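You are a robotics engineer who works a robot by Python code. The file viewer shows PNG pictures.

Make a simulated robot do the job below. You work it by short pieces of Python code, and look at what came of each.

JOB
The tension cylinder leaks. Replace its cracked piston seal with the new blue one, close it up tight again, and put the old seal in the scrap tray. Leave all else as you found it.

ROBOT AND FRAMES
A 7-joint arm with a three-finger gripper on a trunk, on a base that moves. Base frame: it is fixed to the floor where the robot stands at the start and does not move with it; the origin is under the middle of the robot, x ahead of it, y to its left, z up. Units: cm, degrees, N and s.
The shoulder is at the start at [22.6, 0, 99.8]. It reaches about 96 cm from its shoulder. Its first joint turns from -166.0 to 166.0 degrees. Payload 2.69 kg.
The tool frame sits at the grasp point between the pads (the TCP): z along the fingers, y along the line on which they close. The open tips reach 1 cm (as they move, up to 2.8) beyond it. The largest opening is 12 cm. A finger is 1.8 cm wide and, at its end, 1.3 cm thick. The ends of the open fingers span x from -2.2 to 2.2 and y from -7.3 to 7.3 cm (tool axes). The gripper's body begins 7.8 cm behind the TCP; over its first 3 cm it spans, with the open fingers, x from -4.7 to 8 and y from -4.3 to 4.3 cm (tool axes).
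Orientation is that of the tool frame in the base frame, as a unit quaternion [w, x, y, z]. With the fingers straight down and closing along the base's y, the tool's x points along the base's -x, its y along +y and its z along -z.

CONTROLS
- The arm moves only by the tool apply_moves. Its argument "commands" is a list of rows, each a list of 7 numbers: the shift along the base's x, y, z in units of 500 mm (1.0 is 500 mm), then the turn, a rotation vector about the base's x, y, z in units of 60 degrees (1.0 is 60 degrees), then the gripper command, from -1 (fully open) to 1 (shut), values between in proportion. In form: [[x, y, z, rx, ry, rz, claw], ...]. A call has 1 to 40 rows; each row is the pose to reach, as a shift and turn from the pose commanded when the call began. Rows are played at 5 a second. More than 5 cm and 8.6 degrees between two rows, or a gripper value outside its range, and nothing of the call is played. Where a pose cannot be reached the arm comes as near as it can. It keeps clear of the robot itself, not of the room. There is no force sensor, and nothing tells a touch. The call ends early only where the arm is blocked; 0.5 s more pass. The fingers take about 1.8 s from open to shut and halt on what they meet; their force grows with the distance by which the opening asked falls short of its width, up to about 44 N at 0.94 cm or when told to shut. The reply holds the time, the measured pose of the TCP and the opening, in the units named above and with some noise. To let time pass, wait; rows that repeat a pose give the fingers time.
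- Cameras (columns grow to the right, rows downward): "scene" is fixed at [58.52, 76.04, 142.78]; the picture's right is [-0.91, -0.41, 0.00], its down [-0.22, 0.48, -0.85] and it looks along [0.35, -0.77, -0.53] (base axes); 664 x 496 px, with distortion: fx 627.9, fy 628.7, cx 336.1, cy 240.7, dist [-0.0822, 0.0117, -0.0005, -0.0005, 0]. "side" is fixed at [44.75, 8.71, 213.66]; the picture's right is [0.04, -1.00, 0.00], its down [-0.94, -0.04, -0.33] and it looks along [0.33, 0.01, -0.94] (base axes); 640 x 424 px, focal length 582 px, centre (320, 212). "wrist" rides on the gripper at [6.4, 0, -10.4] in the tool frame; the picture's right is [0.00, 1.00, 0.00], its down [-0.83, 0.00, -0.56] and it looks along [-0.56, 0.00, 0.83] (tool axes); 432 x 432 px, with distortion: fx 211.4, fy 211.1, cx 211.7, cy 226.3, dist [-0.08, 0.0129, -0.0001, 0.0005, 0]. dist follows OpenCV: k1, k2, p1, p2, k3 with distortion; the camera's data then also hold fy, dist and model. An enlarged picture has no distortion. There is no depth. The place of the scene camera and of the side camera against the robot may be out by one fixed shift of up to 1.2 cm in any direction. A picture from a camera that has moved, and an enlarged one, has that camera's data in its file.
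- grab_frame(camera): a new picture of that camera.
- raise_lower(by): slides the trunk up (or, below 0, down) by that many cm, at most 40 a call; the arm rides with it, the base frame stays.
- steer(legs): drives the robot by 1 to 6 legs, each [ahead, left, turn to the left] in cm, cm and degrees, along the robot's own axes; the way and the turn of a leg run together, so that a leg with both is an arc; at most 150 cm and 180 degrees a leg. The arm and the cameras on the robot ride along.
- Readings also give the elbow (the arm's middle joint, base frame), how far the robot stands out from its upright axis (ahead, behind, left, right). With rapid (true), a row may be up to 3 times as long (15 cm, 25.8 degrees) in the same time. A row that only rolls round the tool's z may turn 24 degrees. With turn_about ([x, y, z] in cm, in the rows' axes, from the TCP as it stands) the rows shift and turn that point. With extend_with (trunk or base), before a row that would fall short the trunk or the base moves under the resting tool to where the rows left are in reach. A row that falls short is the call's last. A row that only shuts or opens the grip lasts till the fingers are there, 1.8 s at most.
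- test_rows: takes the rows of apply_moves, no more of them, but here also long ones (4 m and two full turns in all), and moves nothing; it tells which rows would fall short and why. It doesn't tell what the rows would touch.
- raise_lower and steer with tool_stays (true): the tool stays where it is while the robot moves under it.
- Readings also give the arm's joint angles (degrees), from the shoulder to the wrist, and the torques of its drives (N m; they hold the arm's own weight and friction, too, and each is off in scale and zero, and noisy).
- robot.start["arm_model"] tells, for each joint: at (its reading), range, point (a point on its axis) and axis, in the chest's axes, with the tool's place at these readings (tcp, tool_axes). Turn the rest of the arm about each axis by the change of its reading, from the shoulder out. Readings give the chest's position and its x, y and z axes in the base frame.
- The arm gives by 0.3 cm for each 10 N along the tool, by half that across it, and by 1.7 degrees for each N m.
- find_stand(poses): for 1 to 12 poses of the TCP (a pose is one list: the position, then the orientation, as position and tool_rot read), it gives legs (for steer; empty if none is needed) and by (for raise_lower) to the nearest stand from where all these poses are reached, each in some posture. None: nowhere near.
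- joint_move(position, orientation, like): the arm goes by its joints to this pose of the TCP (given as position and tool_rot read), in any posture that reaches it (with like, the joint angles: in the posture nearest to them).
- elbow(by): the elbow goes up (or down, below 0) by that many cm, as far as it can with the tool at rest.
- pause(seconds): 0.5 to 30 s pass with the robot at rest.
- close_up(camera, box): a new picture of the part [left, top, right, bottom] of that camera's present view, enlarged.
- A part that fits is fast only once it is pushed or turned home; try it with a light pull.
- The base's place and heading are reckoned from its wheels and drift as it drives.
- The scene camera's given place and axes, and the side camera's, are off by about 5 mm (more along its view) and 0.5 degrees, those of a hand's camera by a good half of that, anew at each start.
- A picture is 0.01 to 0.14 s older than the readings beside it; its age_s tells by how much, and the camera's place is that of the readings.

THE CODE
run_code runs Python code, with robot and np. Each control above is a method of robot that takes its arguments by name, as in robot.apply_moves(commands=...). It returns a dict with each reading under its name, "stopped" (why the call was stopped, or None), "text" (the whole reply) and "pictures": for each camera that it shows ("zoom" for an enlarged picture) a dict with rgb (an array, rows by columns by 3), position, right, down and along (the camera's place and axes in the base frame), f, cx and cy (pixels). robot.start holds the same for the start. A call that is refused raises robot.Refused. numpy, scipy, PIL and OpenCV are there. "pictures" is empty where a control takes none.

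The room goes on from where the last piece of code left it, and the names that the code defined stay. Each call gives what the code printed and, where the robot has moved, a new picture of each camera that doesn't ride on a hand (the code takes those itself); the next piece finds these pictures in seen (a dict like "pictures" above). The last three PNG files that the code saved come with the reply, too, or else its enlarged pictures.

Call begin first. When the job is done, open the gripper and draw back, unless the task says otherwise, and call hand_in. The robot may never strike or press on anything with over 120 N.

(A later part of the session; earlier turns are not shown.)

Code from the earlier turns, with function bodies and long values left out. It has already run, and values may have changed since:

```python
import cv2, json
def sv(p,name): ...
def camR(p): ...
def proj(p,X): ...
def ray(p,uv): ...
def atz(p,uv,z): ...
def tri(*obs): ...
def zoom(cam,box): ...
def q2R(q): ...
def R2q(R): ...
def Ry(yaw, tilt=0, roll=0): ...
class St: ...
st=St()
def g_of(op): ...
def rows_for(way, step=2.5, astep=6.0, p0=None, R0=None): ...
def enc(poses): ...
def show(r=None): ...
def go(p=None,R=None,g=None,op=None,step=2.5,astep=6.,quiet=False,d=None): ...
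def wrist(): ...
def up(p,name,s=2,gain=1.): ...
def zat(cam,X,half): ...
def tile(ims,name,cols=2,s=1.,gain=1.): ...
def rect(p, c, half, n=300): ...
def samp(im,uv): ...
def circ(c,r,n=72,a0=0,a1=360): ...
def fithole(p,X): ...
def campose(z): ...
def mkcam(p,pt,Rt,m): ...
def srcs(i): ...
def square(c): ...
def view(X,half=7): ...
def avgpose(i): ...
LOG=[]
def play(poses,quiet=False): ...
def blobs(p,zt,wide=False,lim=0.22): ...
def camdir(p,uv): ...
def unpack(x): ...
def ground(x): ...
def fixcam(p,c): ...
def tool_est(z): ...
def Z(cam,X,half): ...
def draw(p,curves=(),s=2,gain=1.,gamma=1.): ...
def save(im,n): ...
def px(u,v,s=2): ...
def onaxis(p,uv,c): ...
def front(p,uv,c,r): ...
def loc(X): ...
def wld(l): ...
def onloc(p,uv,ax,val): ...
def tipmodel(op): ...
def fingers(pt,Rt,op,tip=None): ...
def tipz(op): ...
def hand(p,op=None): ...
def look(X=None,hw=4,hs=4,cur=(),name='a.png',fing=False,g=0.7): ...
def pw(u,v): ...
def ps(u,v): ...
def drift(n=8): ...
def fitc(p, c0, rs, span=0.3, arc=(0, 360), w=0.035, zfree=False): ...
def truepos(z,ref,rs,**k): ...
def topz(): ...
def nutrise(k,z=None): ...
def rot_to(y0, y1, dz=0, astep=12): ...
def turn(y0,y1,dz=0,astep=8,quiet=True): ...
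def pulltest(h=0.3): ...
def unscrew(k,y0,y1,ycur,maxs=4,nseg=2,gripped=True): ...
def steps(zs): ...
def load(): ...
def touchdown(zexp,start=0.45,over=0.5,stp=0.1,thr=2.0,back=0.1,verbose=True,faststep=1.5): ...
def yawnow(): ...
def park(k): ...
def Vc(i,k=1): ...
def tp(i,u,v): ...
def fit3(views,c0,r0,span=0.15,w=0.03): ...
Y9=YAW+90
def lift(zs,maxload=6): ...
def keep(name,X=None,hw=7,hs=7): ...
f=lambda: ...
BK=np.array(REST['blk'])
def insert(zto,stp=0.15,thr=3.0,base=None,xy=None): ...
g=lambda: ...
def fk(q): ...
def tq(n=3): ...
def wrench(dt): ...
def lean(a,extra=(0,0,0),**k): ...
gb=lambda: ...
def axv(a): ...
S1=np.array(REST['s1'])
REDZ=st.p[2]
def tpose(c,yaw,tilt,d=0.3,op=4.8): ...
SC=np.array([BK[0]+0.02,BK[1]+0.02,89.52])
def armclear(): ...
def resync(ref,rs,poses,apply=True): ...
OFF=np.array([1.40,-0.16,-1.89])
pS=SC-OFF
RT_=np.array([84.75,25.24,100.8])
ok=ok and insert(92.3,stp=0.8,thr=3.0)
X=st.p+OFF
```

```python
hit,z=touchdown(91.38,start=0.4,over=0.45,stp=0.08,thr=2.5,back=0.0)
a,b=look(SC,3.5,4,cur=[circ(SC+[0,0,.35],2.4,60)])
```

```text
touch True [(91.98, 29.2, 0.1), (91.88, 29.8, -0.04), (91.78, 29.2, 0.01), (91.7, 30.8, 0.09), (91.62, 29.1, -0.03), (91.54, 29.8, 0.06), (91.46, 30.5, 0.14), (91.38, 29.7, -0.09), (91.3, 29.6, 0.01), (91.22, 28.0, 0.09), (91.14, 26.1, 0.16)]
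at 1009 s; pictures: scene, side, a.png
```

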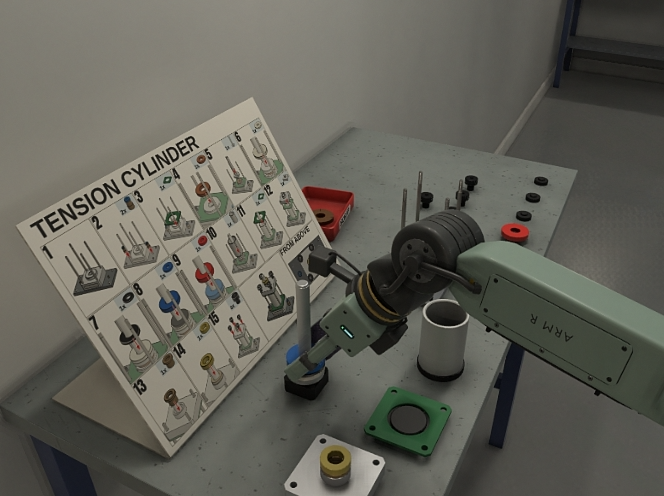

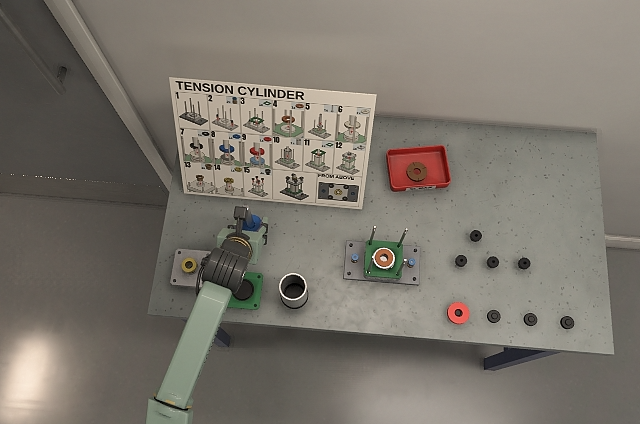

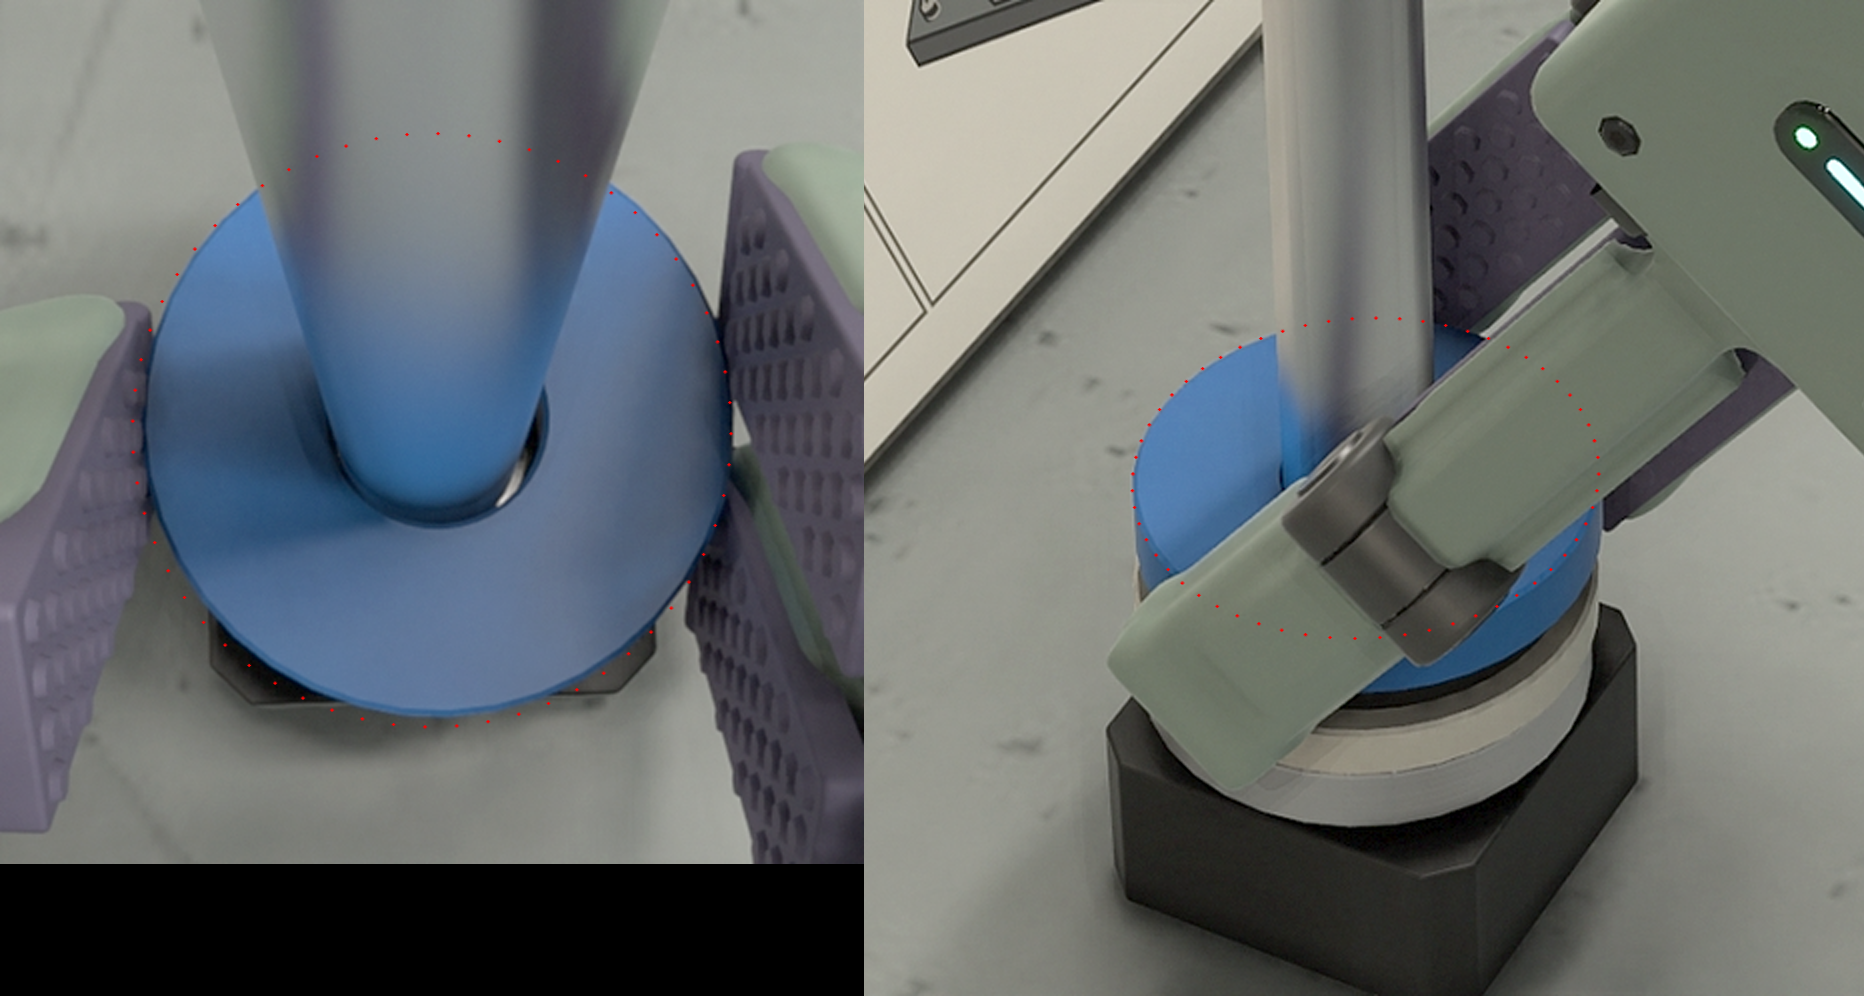

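```python
go([st.p[0],st.p[1]+0.03,91.26],quiet=True)
go(op=5.1,quiet=True); go(op=5.8,quiet=True)
lift([91.8,93,95],maxload=4); go([st.p[0],st.p[1],106],step=1.5,quiet=True)
zz=Z('scene',[*BK,89],3.5)
cur=[circ([*SC[:2],89.85],2.4,60),circ([*SC[:2],89.05],2.4,60)]
save(draw(zz,cur,2,1.3,.7),'a.png')
```

```text
29.64 [(91.8, 29.8, [0.03, -0.09, -0.01], 5.77), (93.0, 30.1, [0.01, -0.02, -0.06], 5.77), (95.0, 30.2, [-0.08, 0.14, 0.17], 5.77)]
at 1015 s; pictures: scene, side, a.png
```

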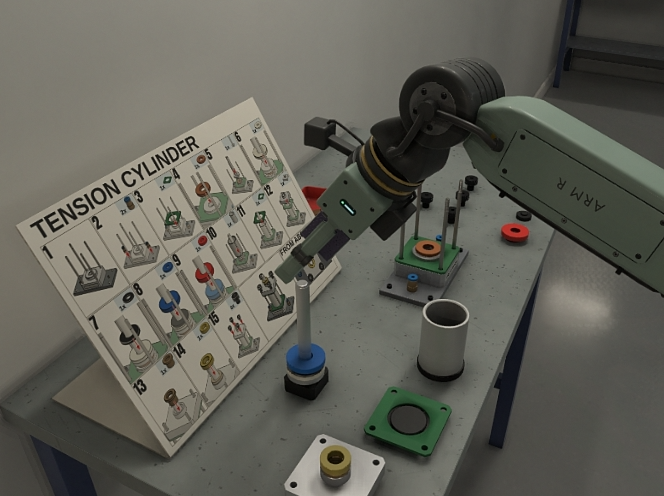

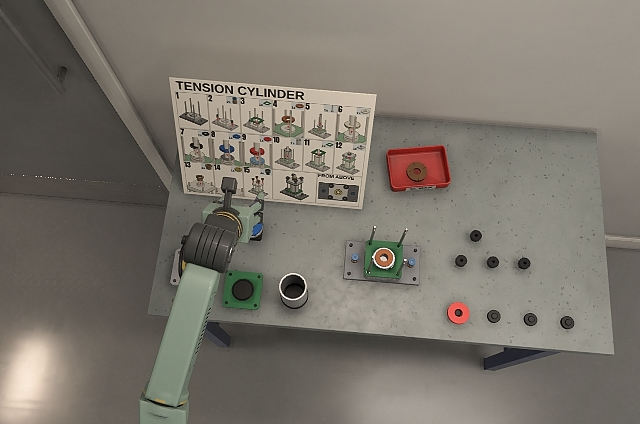

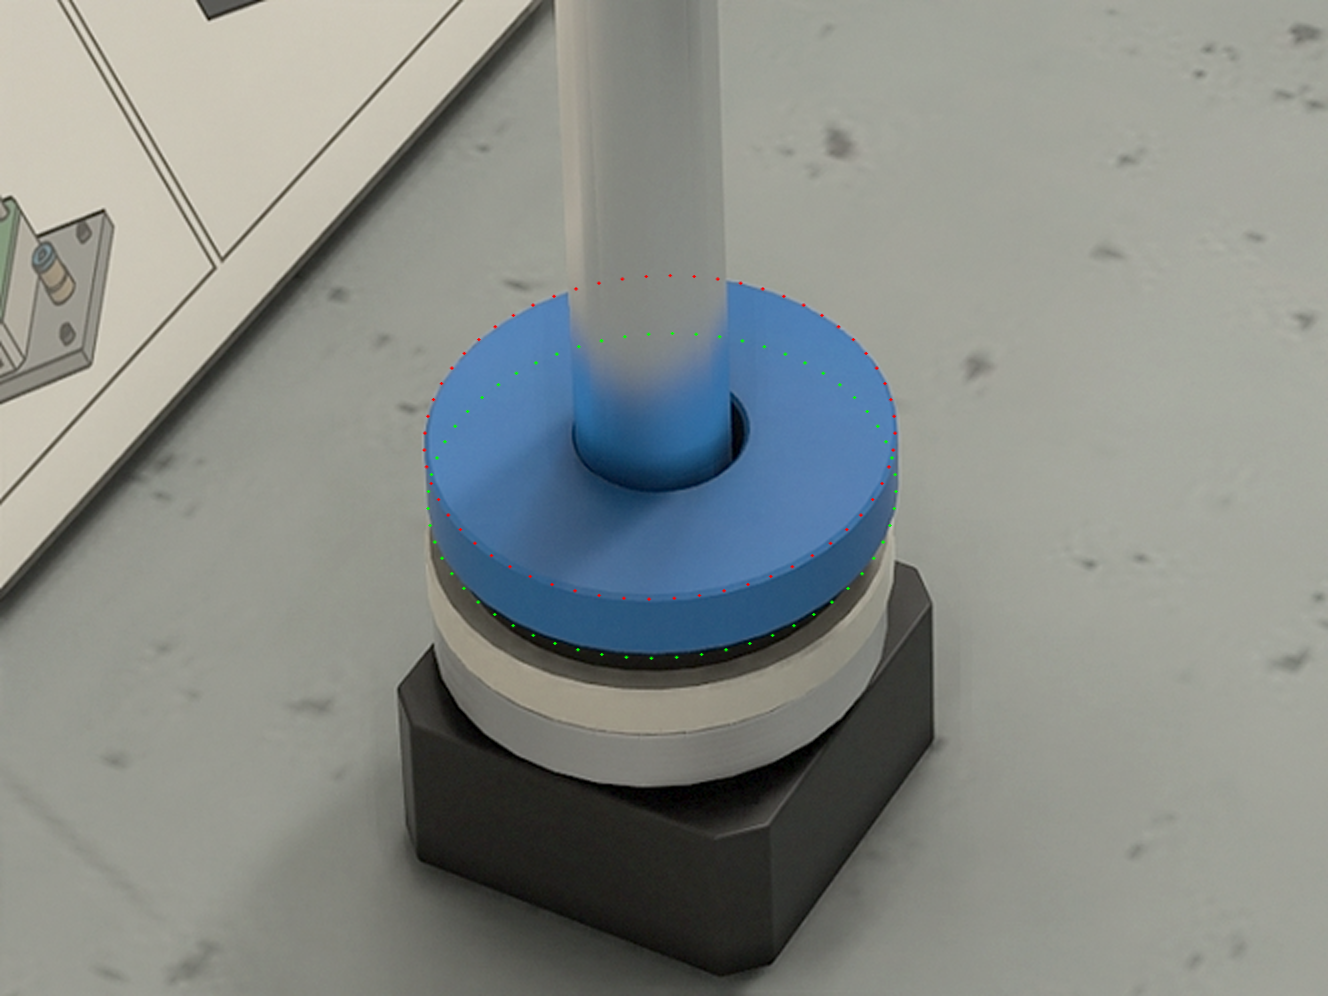

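```python
zb=zoom('scene',[150,225,260,345]); save(cv2.resize(zb['rgb'],None,fx=1.6,fy=1.6,interpolation=cv2.INTER_CUBIC),'b.png')
print(S1,REDZ)
go([78,20,109],quiet=True); go([76,8,111],Ry(130),quiet=True); go([68,-15,110],Y9,quiet=True); go([67.43,-20.96,94])
z=Z('wrist',[67.43,-20.96,86.55],4); c,s=fitc(z,[67.43,-20.96,86.55],[(0.9,0),(2.33,0)]); print(c,s)
save(draw(z,[circ(c,2.33,60),circ(c,0.9,30)],2,1.3,.7),'a.png')
```

```text
[ 67.48 -20.96] 88.78000000000003
t 1023.5 p [67.56, -20.89, 94.0] ypr [86.92  0.09  0.24] err [0.13 0.07 0.  ] op 5.77 j [-27.5, 105.8, 82.6, 100.5, 72.8, 94.1, 18.4] tq [-0.65, 17.66, -8.94, -0.94, -0.03, 0.14, 0.46] stop None
[ 67.356 -20.982  86.55 ] 0.5607338
at 1024 s; pictures: scene, side, b.png, a.png
```

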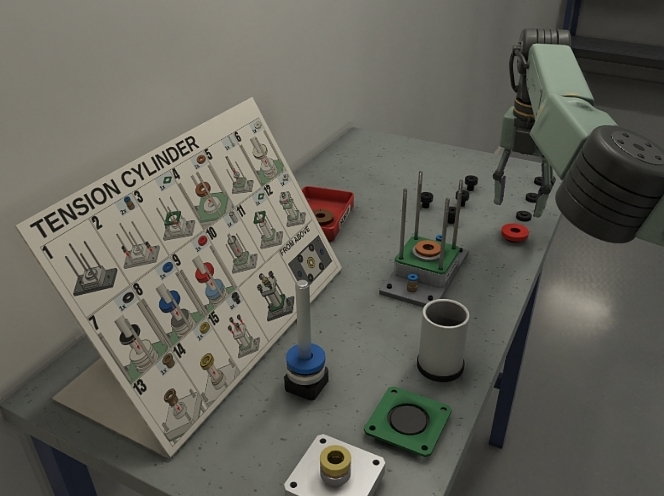

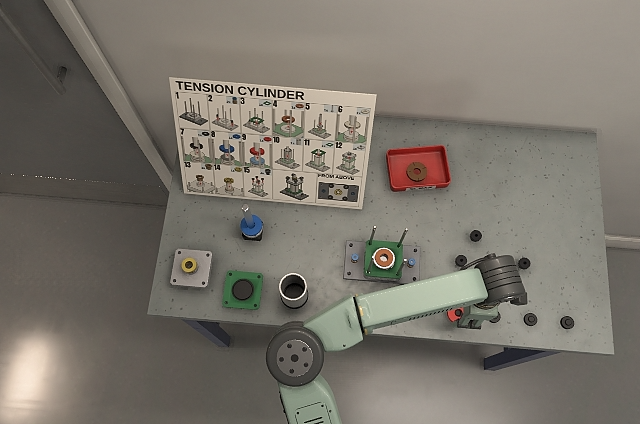

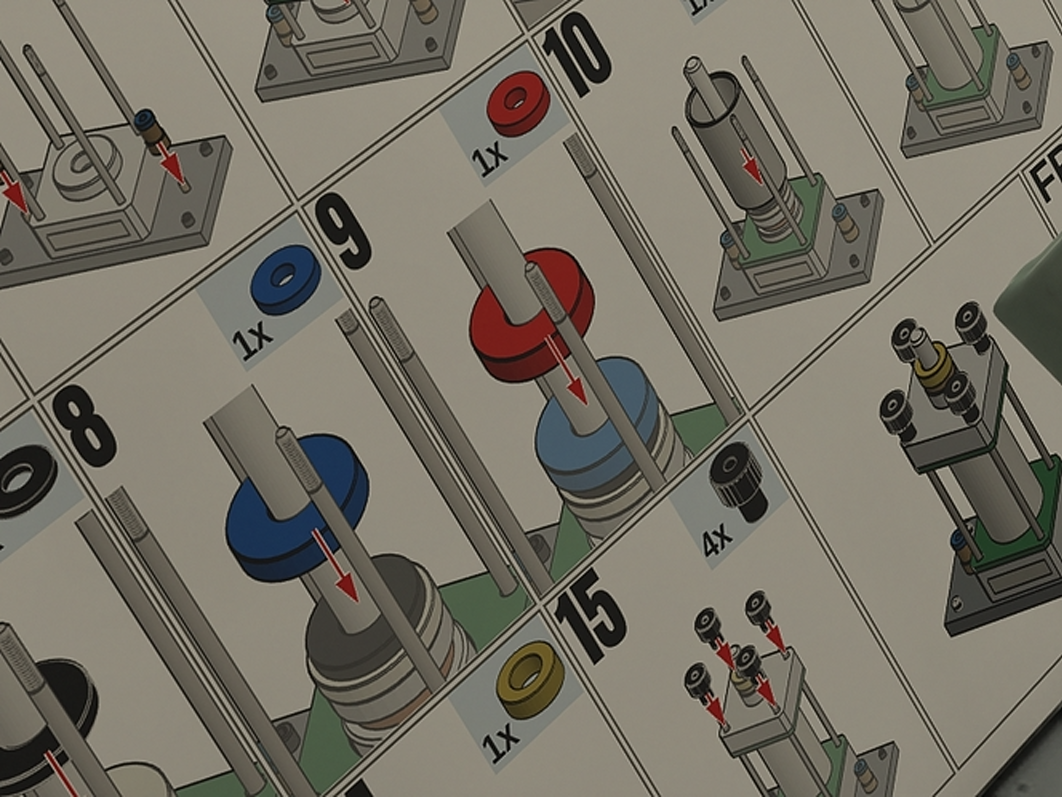

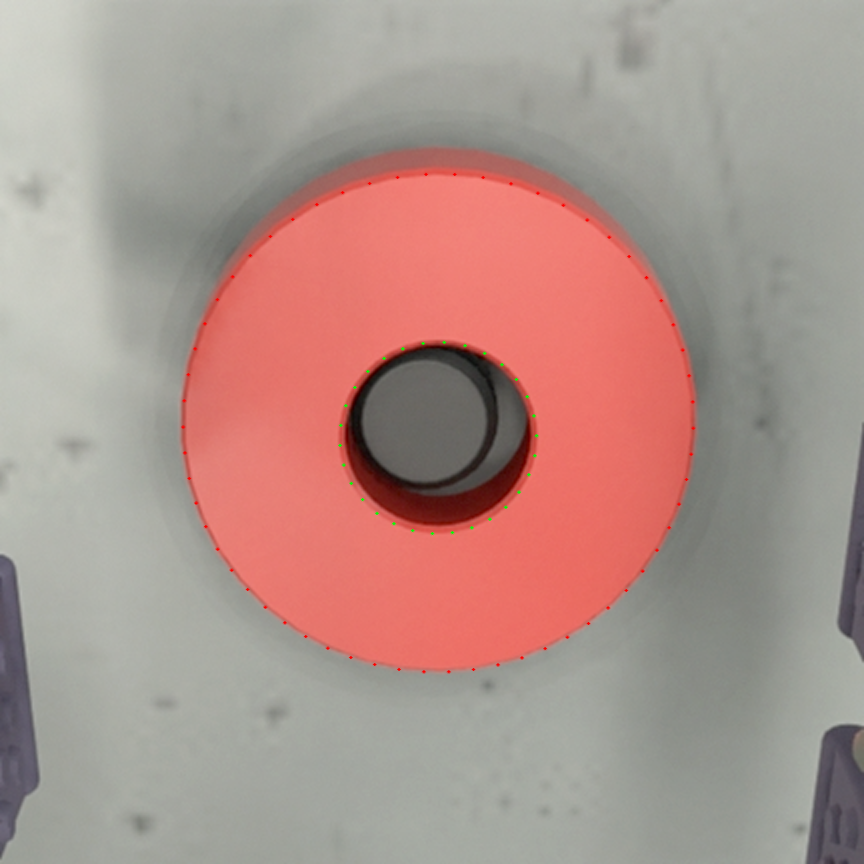

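```python
go([67.35,-20.99,90.2],step=1.2,quiet=True); go([67.35,-20.99,88.88],step=0.5); go(op=5.0,quiet=True); go(g=1)
lift([89.2,89.8,91],maxload=4)
X=st.p-[0,0,2.33]
z=Z('wrist',X,4); c,s=fitc(z,X,[(0.9,0),(2.33,0)]); print(c,s,c-z['tcp'])
a,b=look(X,3.5,5,cur=[circ(c,2.33,60),circ(c,0.9,30)])
```

```text
t 1025.7 p [67.41, -21.03, 88.89] ypr [86.92  0.25  0.24] err [ 0.06 -0.04  0.01] op 5.77 j [-27.6, 102.4, 86.9, 103.1, 77.0, 90.0, 17.1] tq [0.19, 16.91, -9.72, -0.16, 0.1, 0.14, 0.41] stop None
t 1027.3 p [67.4, -21.04, 88.88] ypr [86.92  0.25  0.07] err [ 0.05 -0.05  0.  ] op 4.6 j [-27.6, 102.4, 86.9, 103.1, 77.0, 90.0, 17.1] tq [-0.47, 17.13, -9.95, -0.94, 0.03, 0.26, 0.49] stop None
27.08 [(89.2, 27.3, [0.21, 0.04, -0.02], 4.6), (89.8, 27.1, [0.04, -0.03, -0.01], 4.6), (91.0, 26.9, [0.0, 0.05, -0.07], 4.6)]
[ 67.306 -20.924  88.67 ] 0.5598849 [-0.041  0.038 -2.327]
at 1029 s; pictures: scene, side, a.png
```

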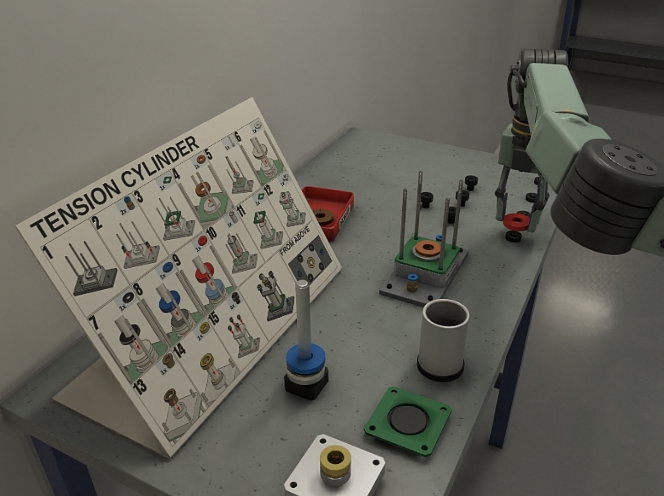

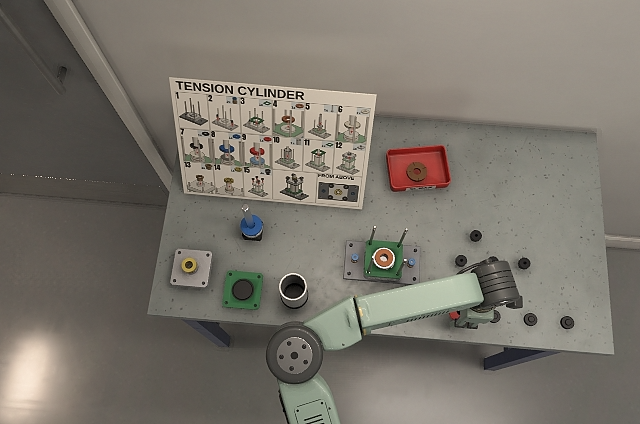

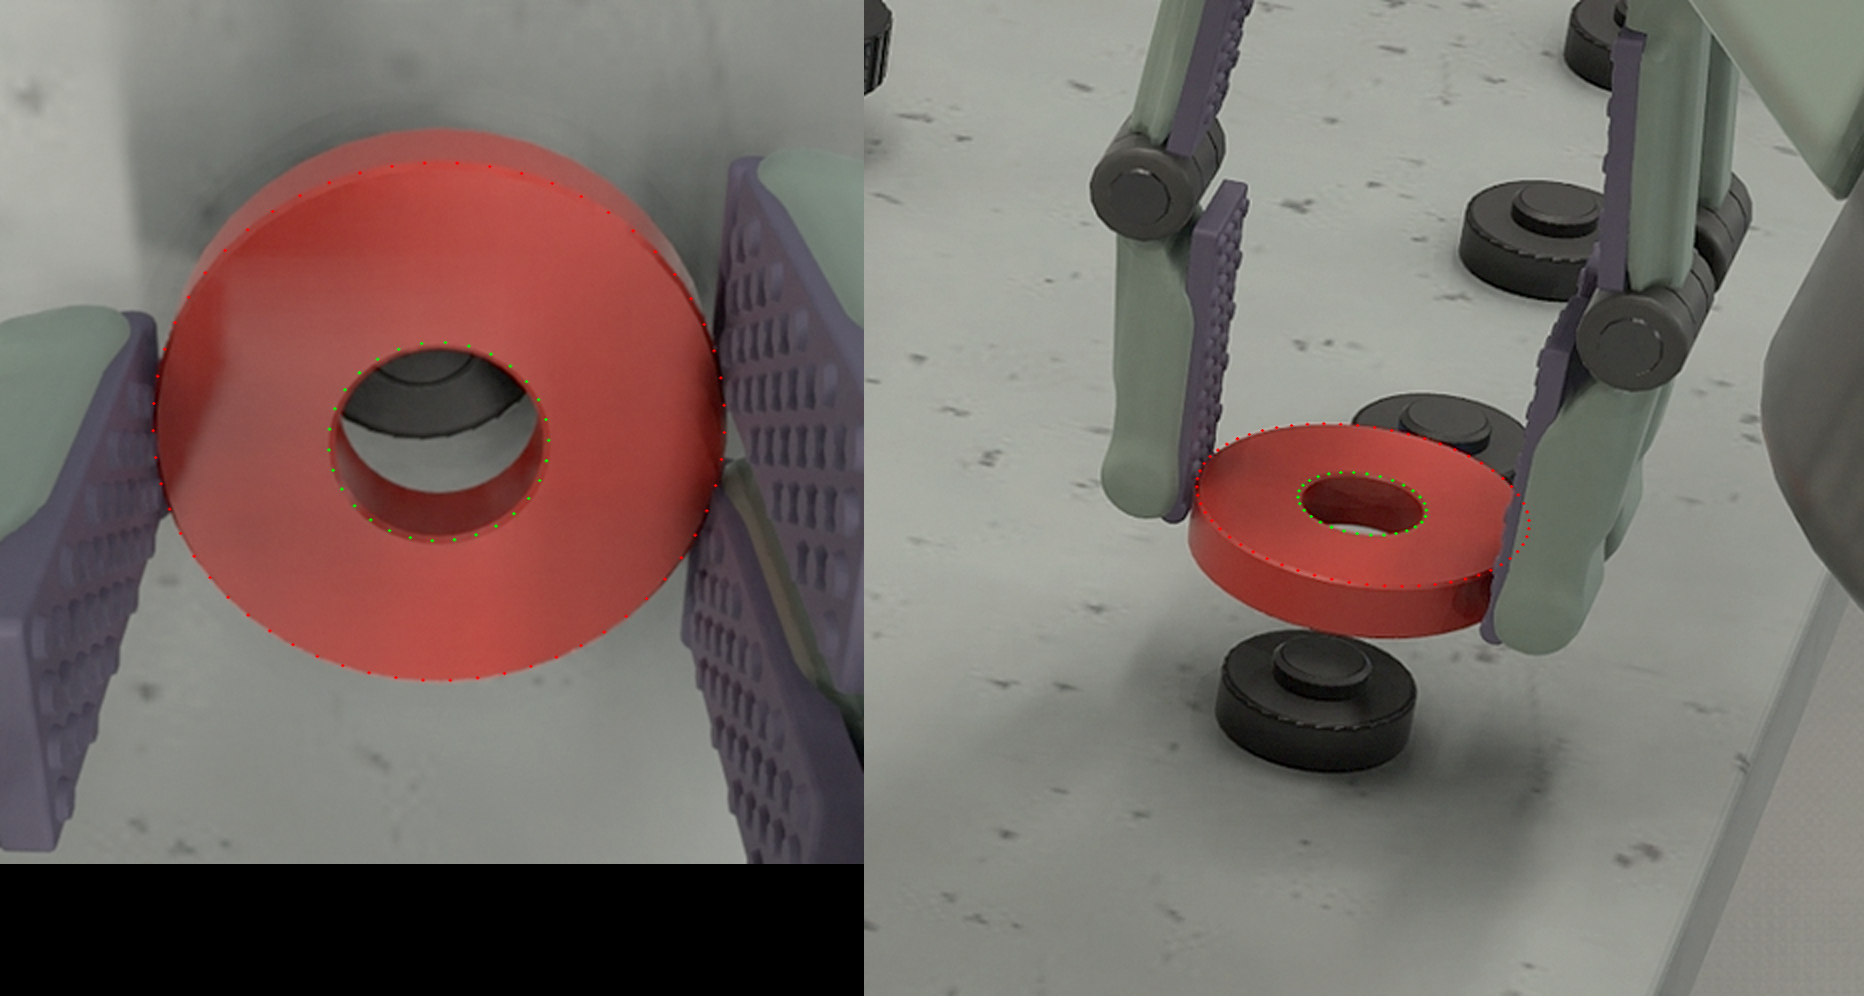

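```python
tgt=np.array([84.86,25.22])
R9=st.R
wps=[(np.array(p,float),R9,1) for p in [[67.35,-21,110],[70,5,110],[79,18,106],[*tgt,105],[*tgt,104.4]]]
t=robot.test_rows(commands=enc(wps)); print(t['text'])
assert 'every row' in t['text']
for p,R_,g in wps[:3]: go(p,quiet=True)
go(wps[3][0],step=1.5,quiet=True); go(wps[4][0])
X=st.p+[-0.04,0.04,-2.33]
a,b=look(X-[0,0,.7],3.5,4,cur=[circ(X,2.33,60),circ(X,0.9,30),circ([84.83,25.24,100.8],0.55,30)])
```

```text
every row is in reach
t 1038.0 p [85.01, 25.1, 104.35] ypr [87.   -0.16  0.  ] err [ 0.15 -0.12 -0.05] op 4.6 j [-37.6, 108.6, 82.6, 29.7, 87.0, 109.7, 99.2] tq [-0.95, 24.92, -4.3, 0.71, -0.02, 0.35, 0.47] stop None
at 1038 s; pictures: scene, side, a.png
```

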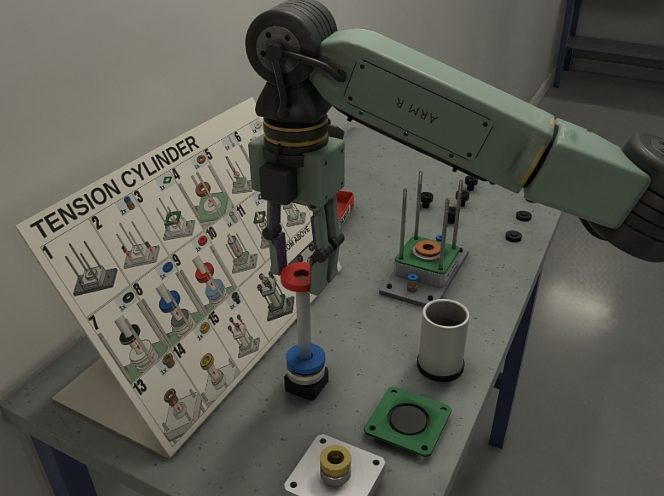

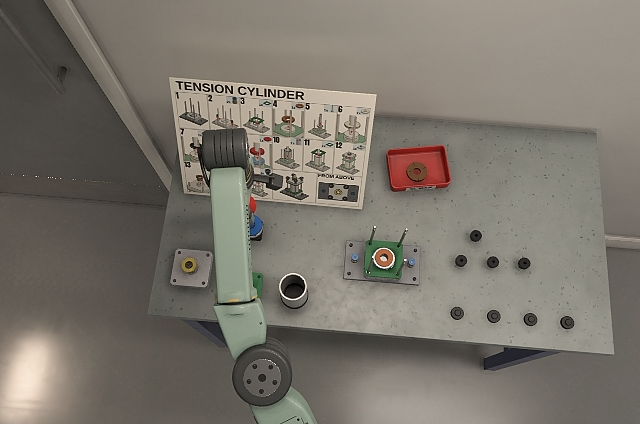

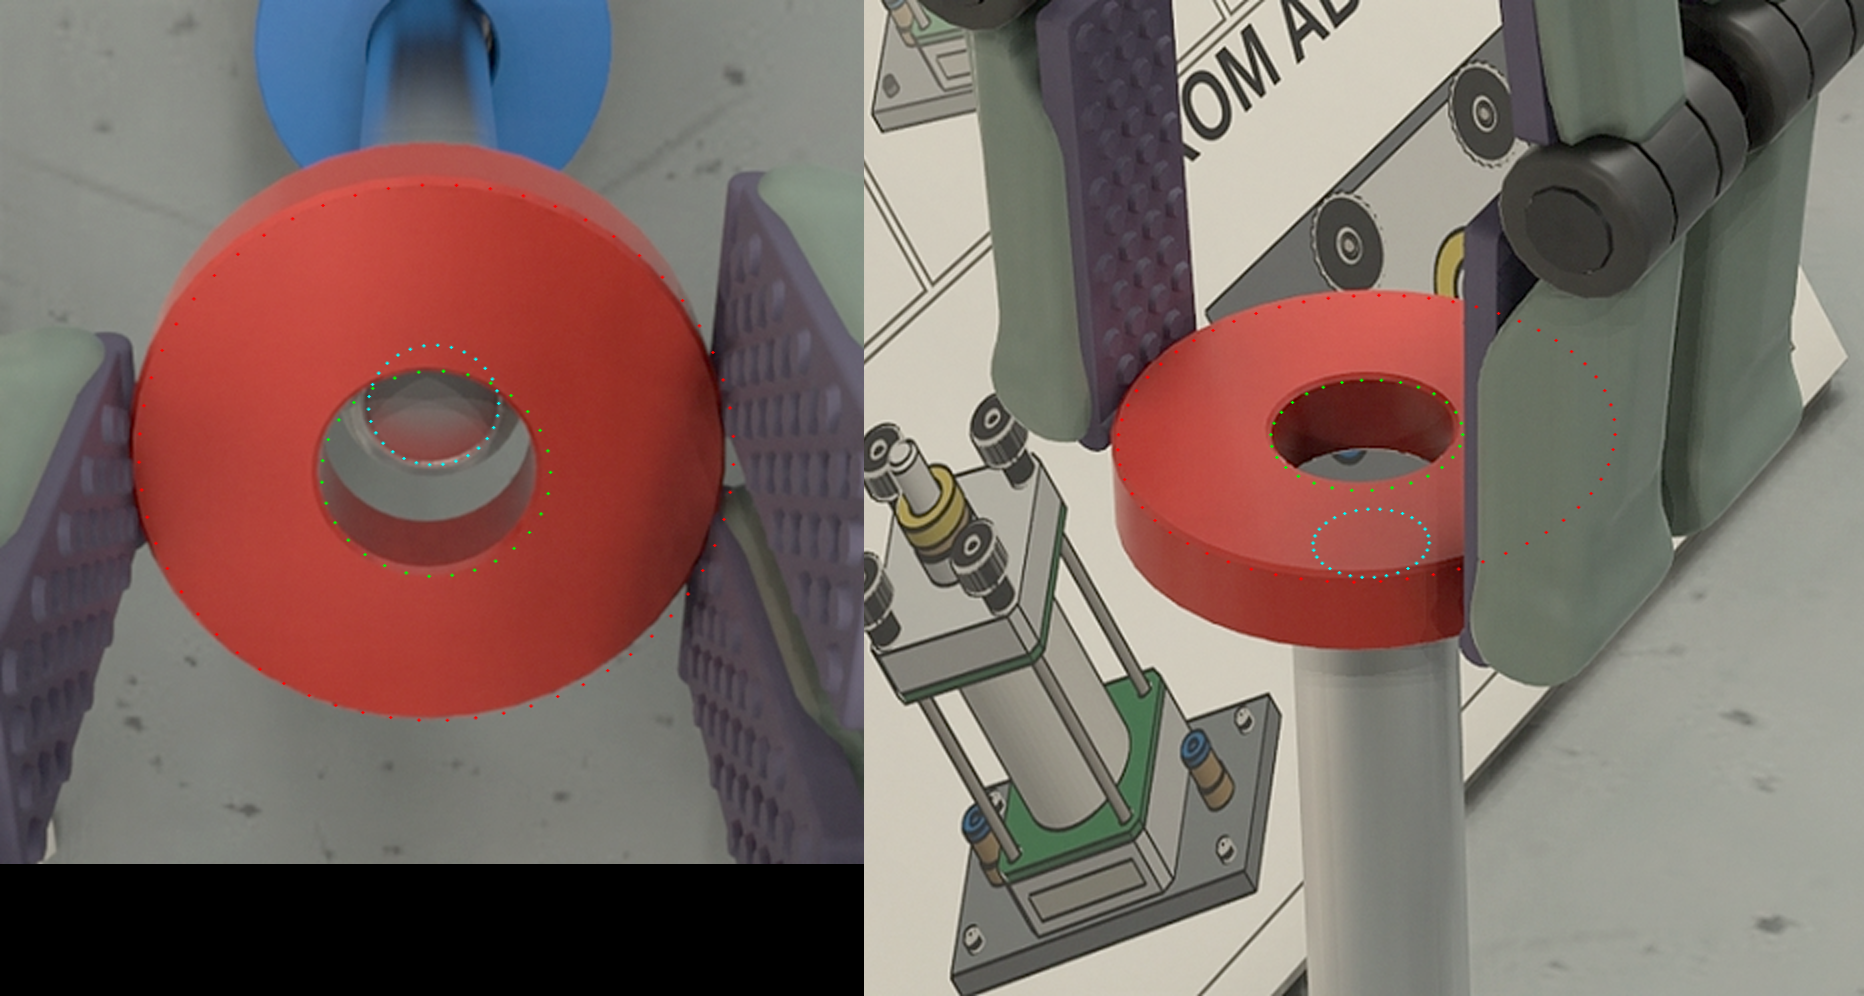

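```python
go(d=[-0.03,0.02,0],quiet=True)
ok=insert(102.6,stp=0.2,thr=2.5)
if ok:
    go(d=[-0.04,0,0],quiet=True); ok=insert(101.4,stp=0.4,thr=2.5); ok=ok and insert(94.2,stp=0.8,thr=3.0)
X=st.p+[-0.04,0.04,-2.33]
a,b=look(X-[0,0,.7],3.5,4)
drift(8)
```

```text
through 29.91 [(104.2, 29.1, 0.12), (104.0, 29.9, 0.06), (103.8, 30.6, 0.07), (103.6, 30.8, -0.06), (103.4, 30.1, -0.09), (103.2, 30.4, -0.02), (103.0, 29.7, -0.04), (102.8, 30.2, 0.05), (102.6, 29.8, 0.09)]
through 30.21 [(102.2, 30.6, -0.13), (101.8, 29.9, -0.1), (101.4, 30.2, -0.01)]
through 30.93 [(100.6, 30.4, -0.1), (99.8, 30.9, 0.08), (99.0, 31.2, 0.03), (98.2, 31.8, -0.08), (97.4, 32.0, 0.07), (96.6, 31.4, 0.08), (95.8, 31.7, -0.02), (95.0, 31.6, 0.07), (94.2, 32.4, -0.0)]
drift [ 0.041 -0.03   0.029] [ 0.162 -0.004 -0.086]
at 1051 s; pictures: scene, side, a.png
```

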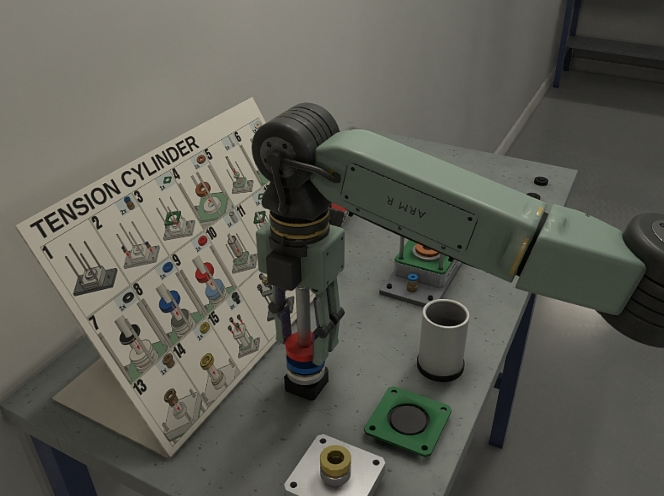

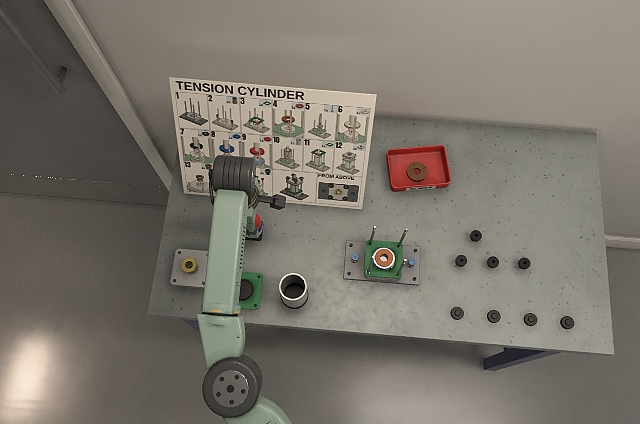

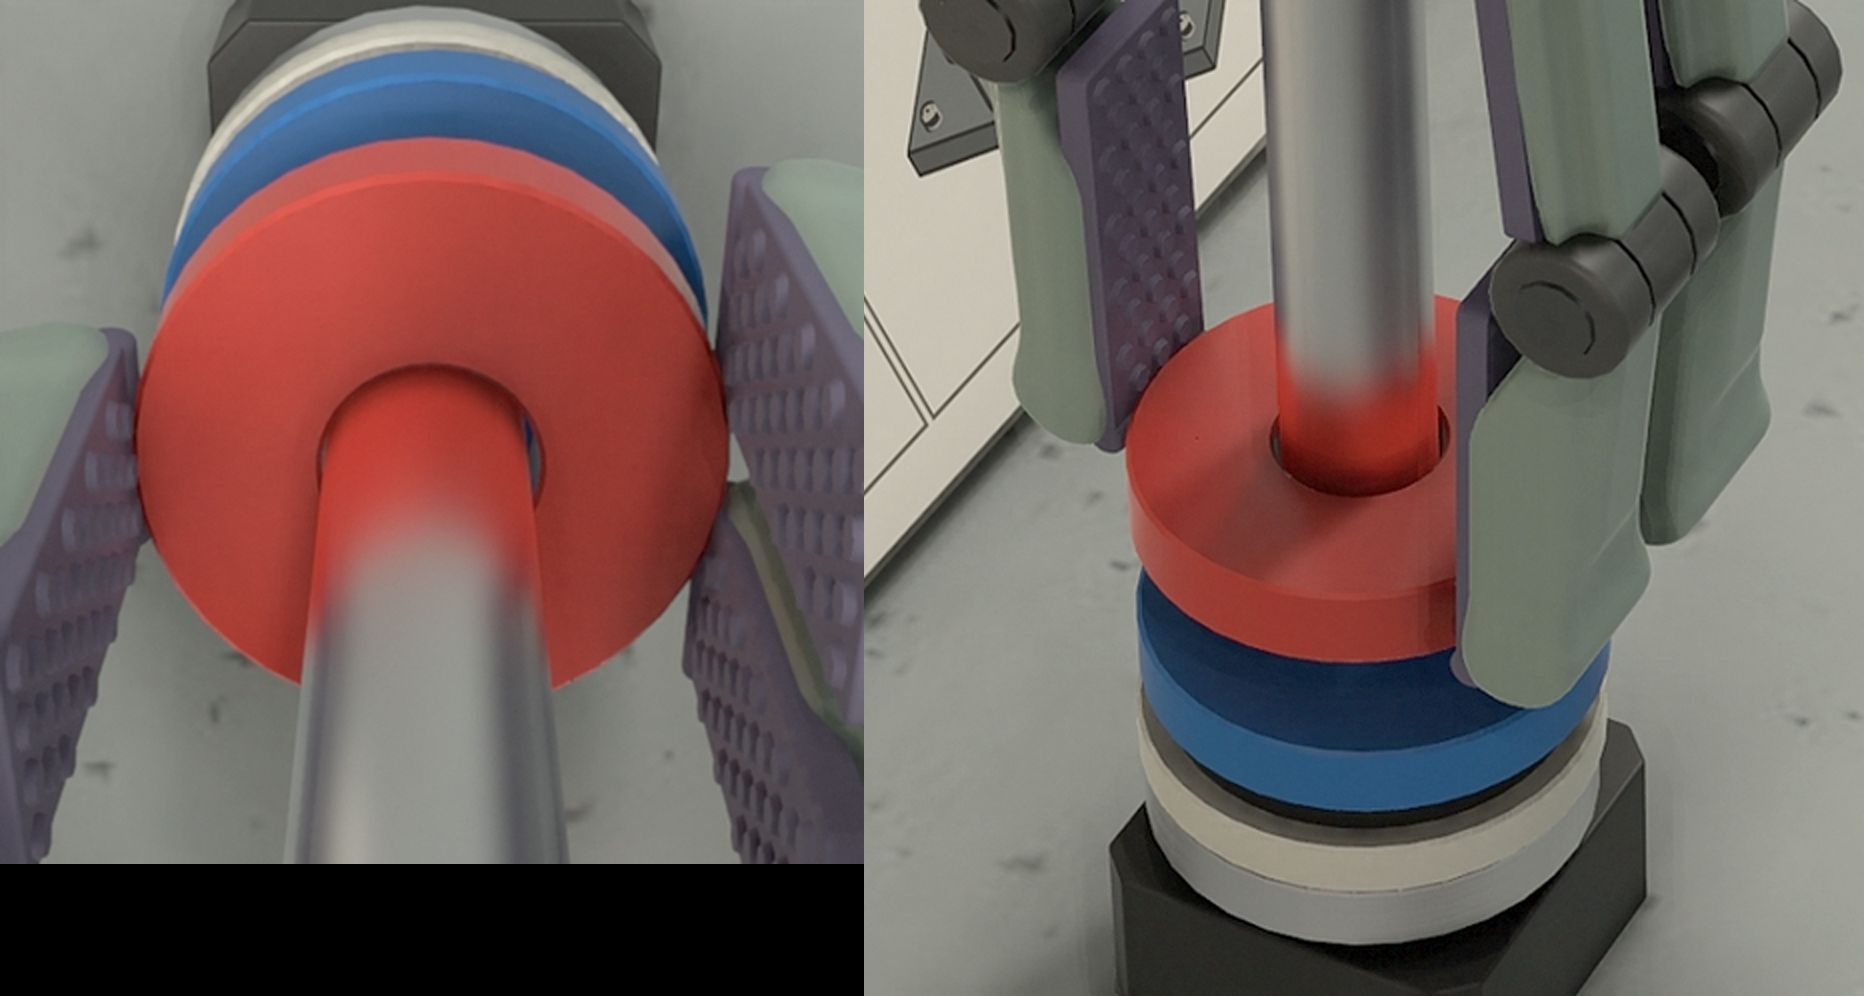

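```python
go(d=[0.02,0,0],quiet=True)
tr=[]; base=np.mean([tq(1)[1]-st.last['joint torques'][2] for i in range(3)]); print(base)
z=94.2
while z>92.55:
    z-=0.1; go([st.p[0],st.p[1],z],quiet=True); tr.append((round(z,2),round(load()-base,1),round(float(LOG[-1][1][2]),2)))
    if load()<base-9: break
print(tr)
a,b=look([*SC[:2],90.3],3.5,4,cur=[circ([84.8,25.24,90.68],2.33,60)])
```

```text
31.833333333333332
[(94.1, np.float64(-0.4), -0.03), (94.0, np.float64(-0.6), -0.01), (93.9, np.float64(0.7), 0.05), (93.8, np.float64(-0.1), -0.04), (93.7, np.float64(-0.1), -0.01), (93.6, np.float64(-0.9), -0.05), (93.5, np.float64(-0.6), -0.0), (93.4, np.float64(-0.1), 0.1), (93.3, np.float64(-0.4), -0.02), (93.2, np.float64(0.0), -0.01), (93.1, np.float64(0.6), 0.08), (93.0, np.float64(-2.0), 0.16), (92.9, np.float64(-4.6), 0.26), (92.8, np.float64(-3.2), 0.36), (92.7, np.float64(-5.8), 0.46), (92.6, np.float64(-6.5), 0.51), (92.5, np.float64(-8.4), 0.61)]
at 1061 s; pictures: scene, side, a.png
```

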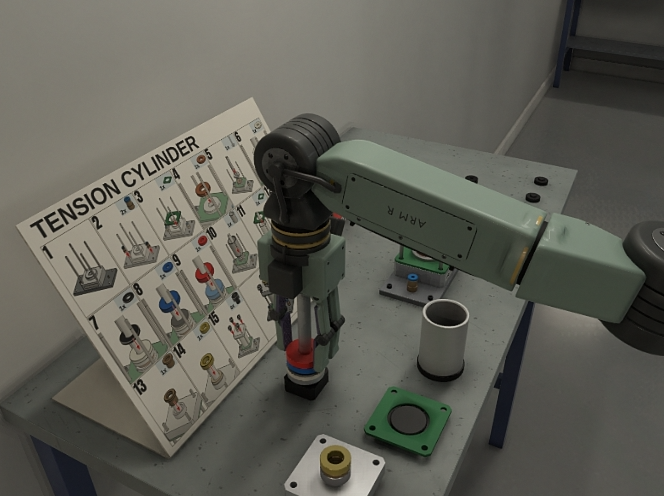

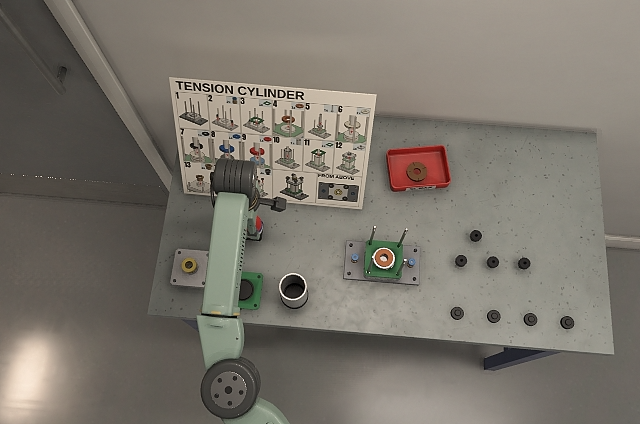

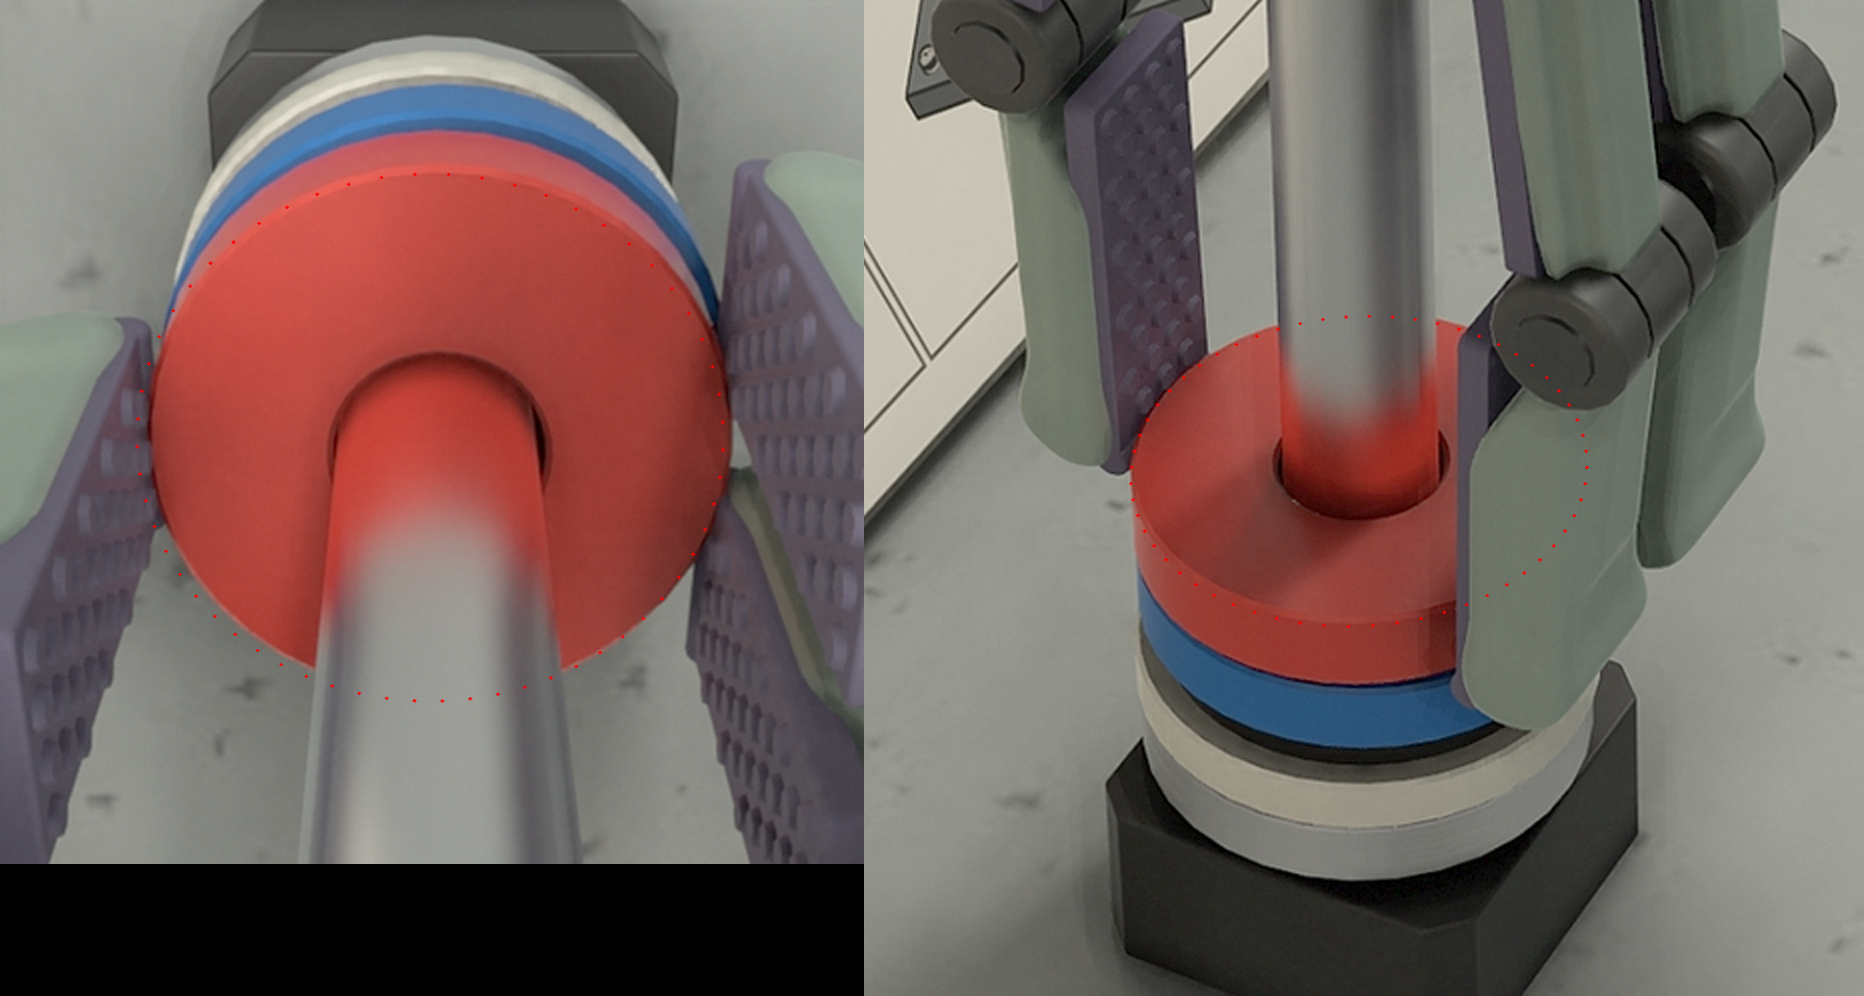

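```python
tr=[]
for z in [92.9,93.1,93.2,93.3,93.45,93.6]:
    go([st.p[0],st.p[1],z],quiet=True); tr.append((round(z,2),round(float(load()-base),1),round(float(LOG[-1][1][2]),2)))
print(tr)
a,b=look([*SC[:2],90.3],3.5,4,cur=[circ([84.8,25.24,90.68],2.33,60)])
```

```text
[(92.9, -3.7, 0.21), (93.1, -0.2, 0.01), (93.2, 0.7, -0.03), (93.3, 0.3, -0.16), (93.45, -0.4, -0.01), (93.6, 0.7, -0.03)]
at 1063 s; pictures: scene, side, a.png
```

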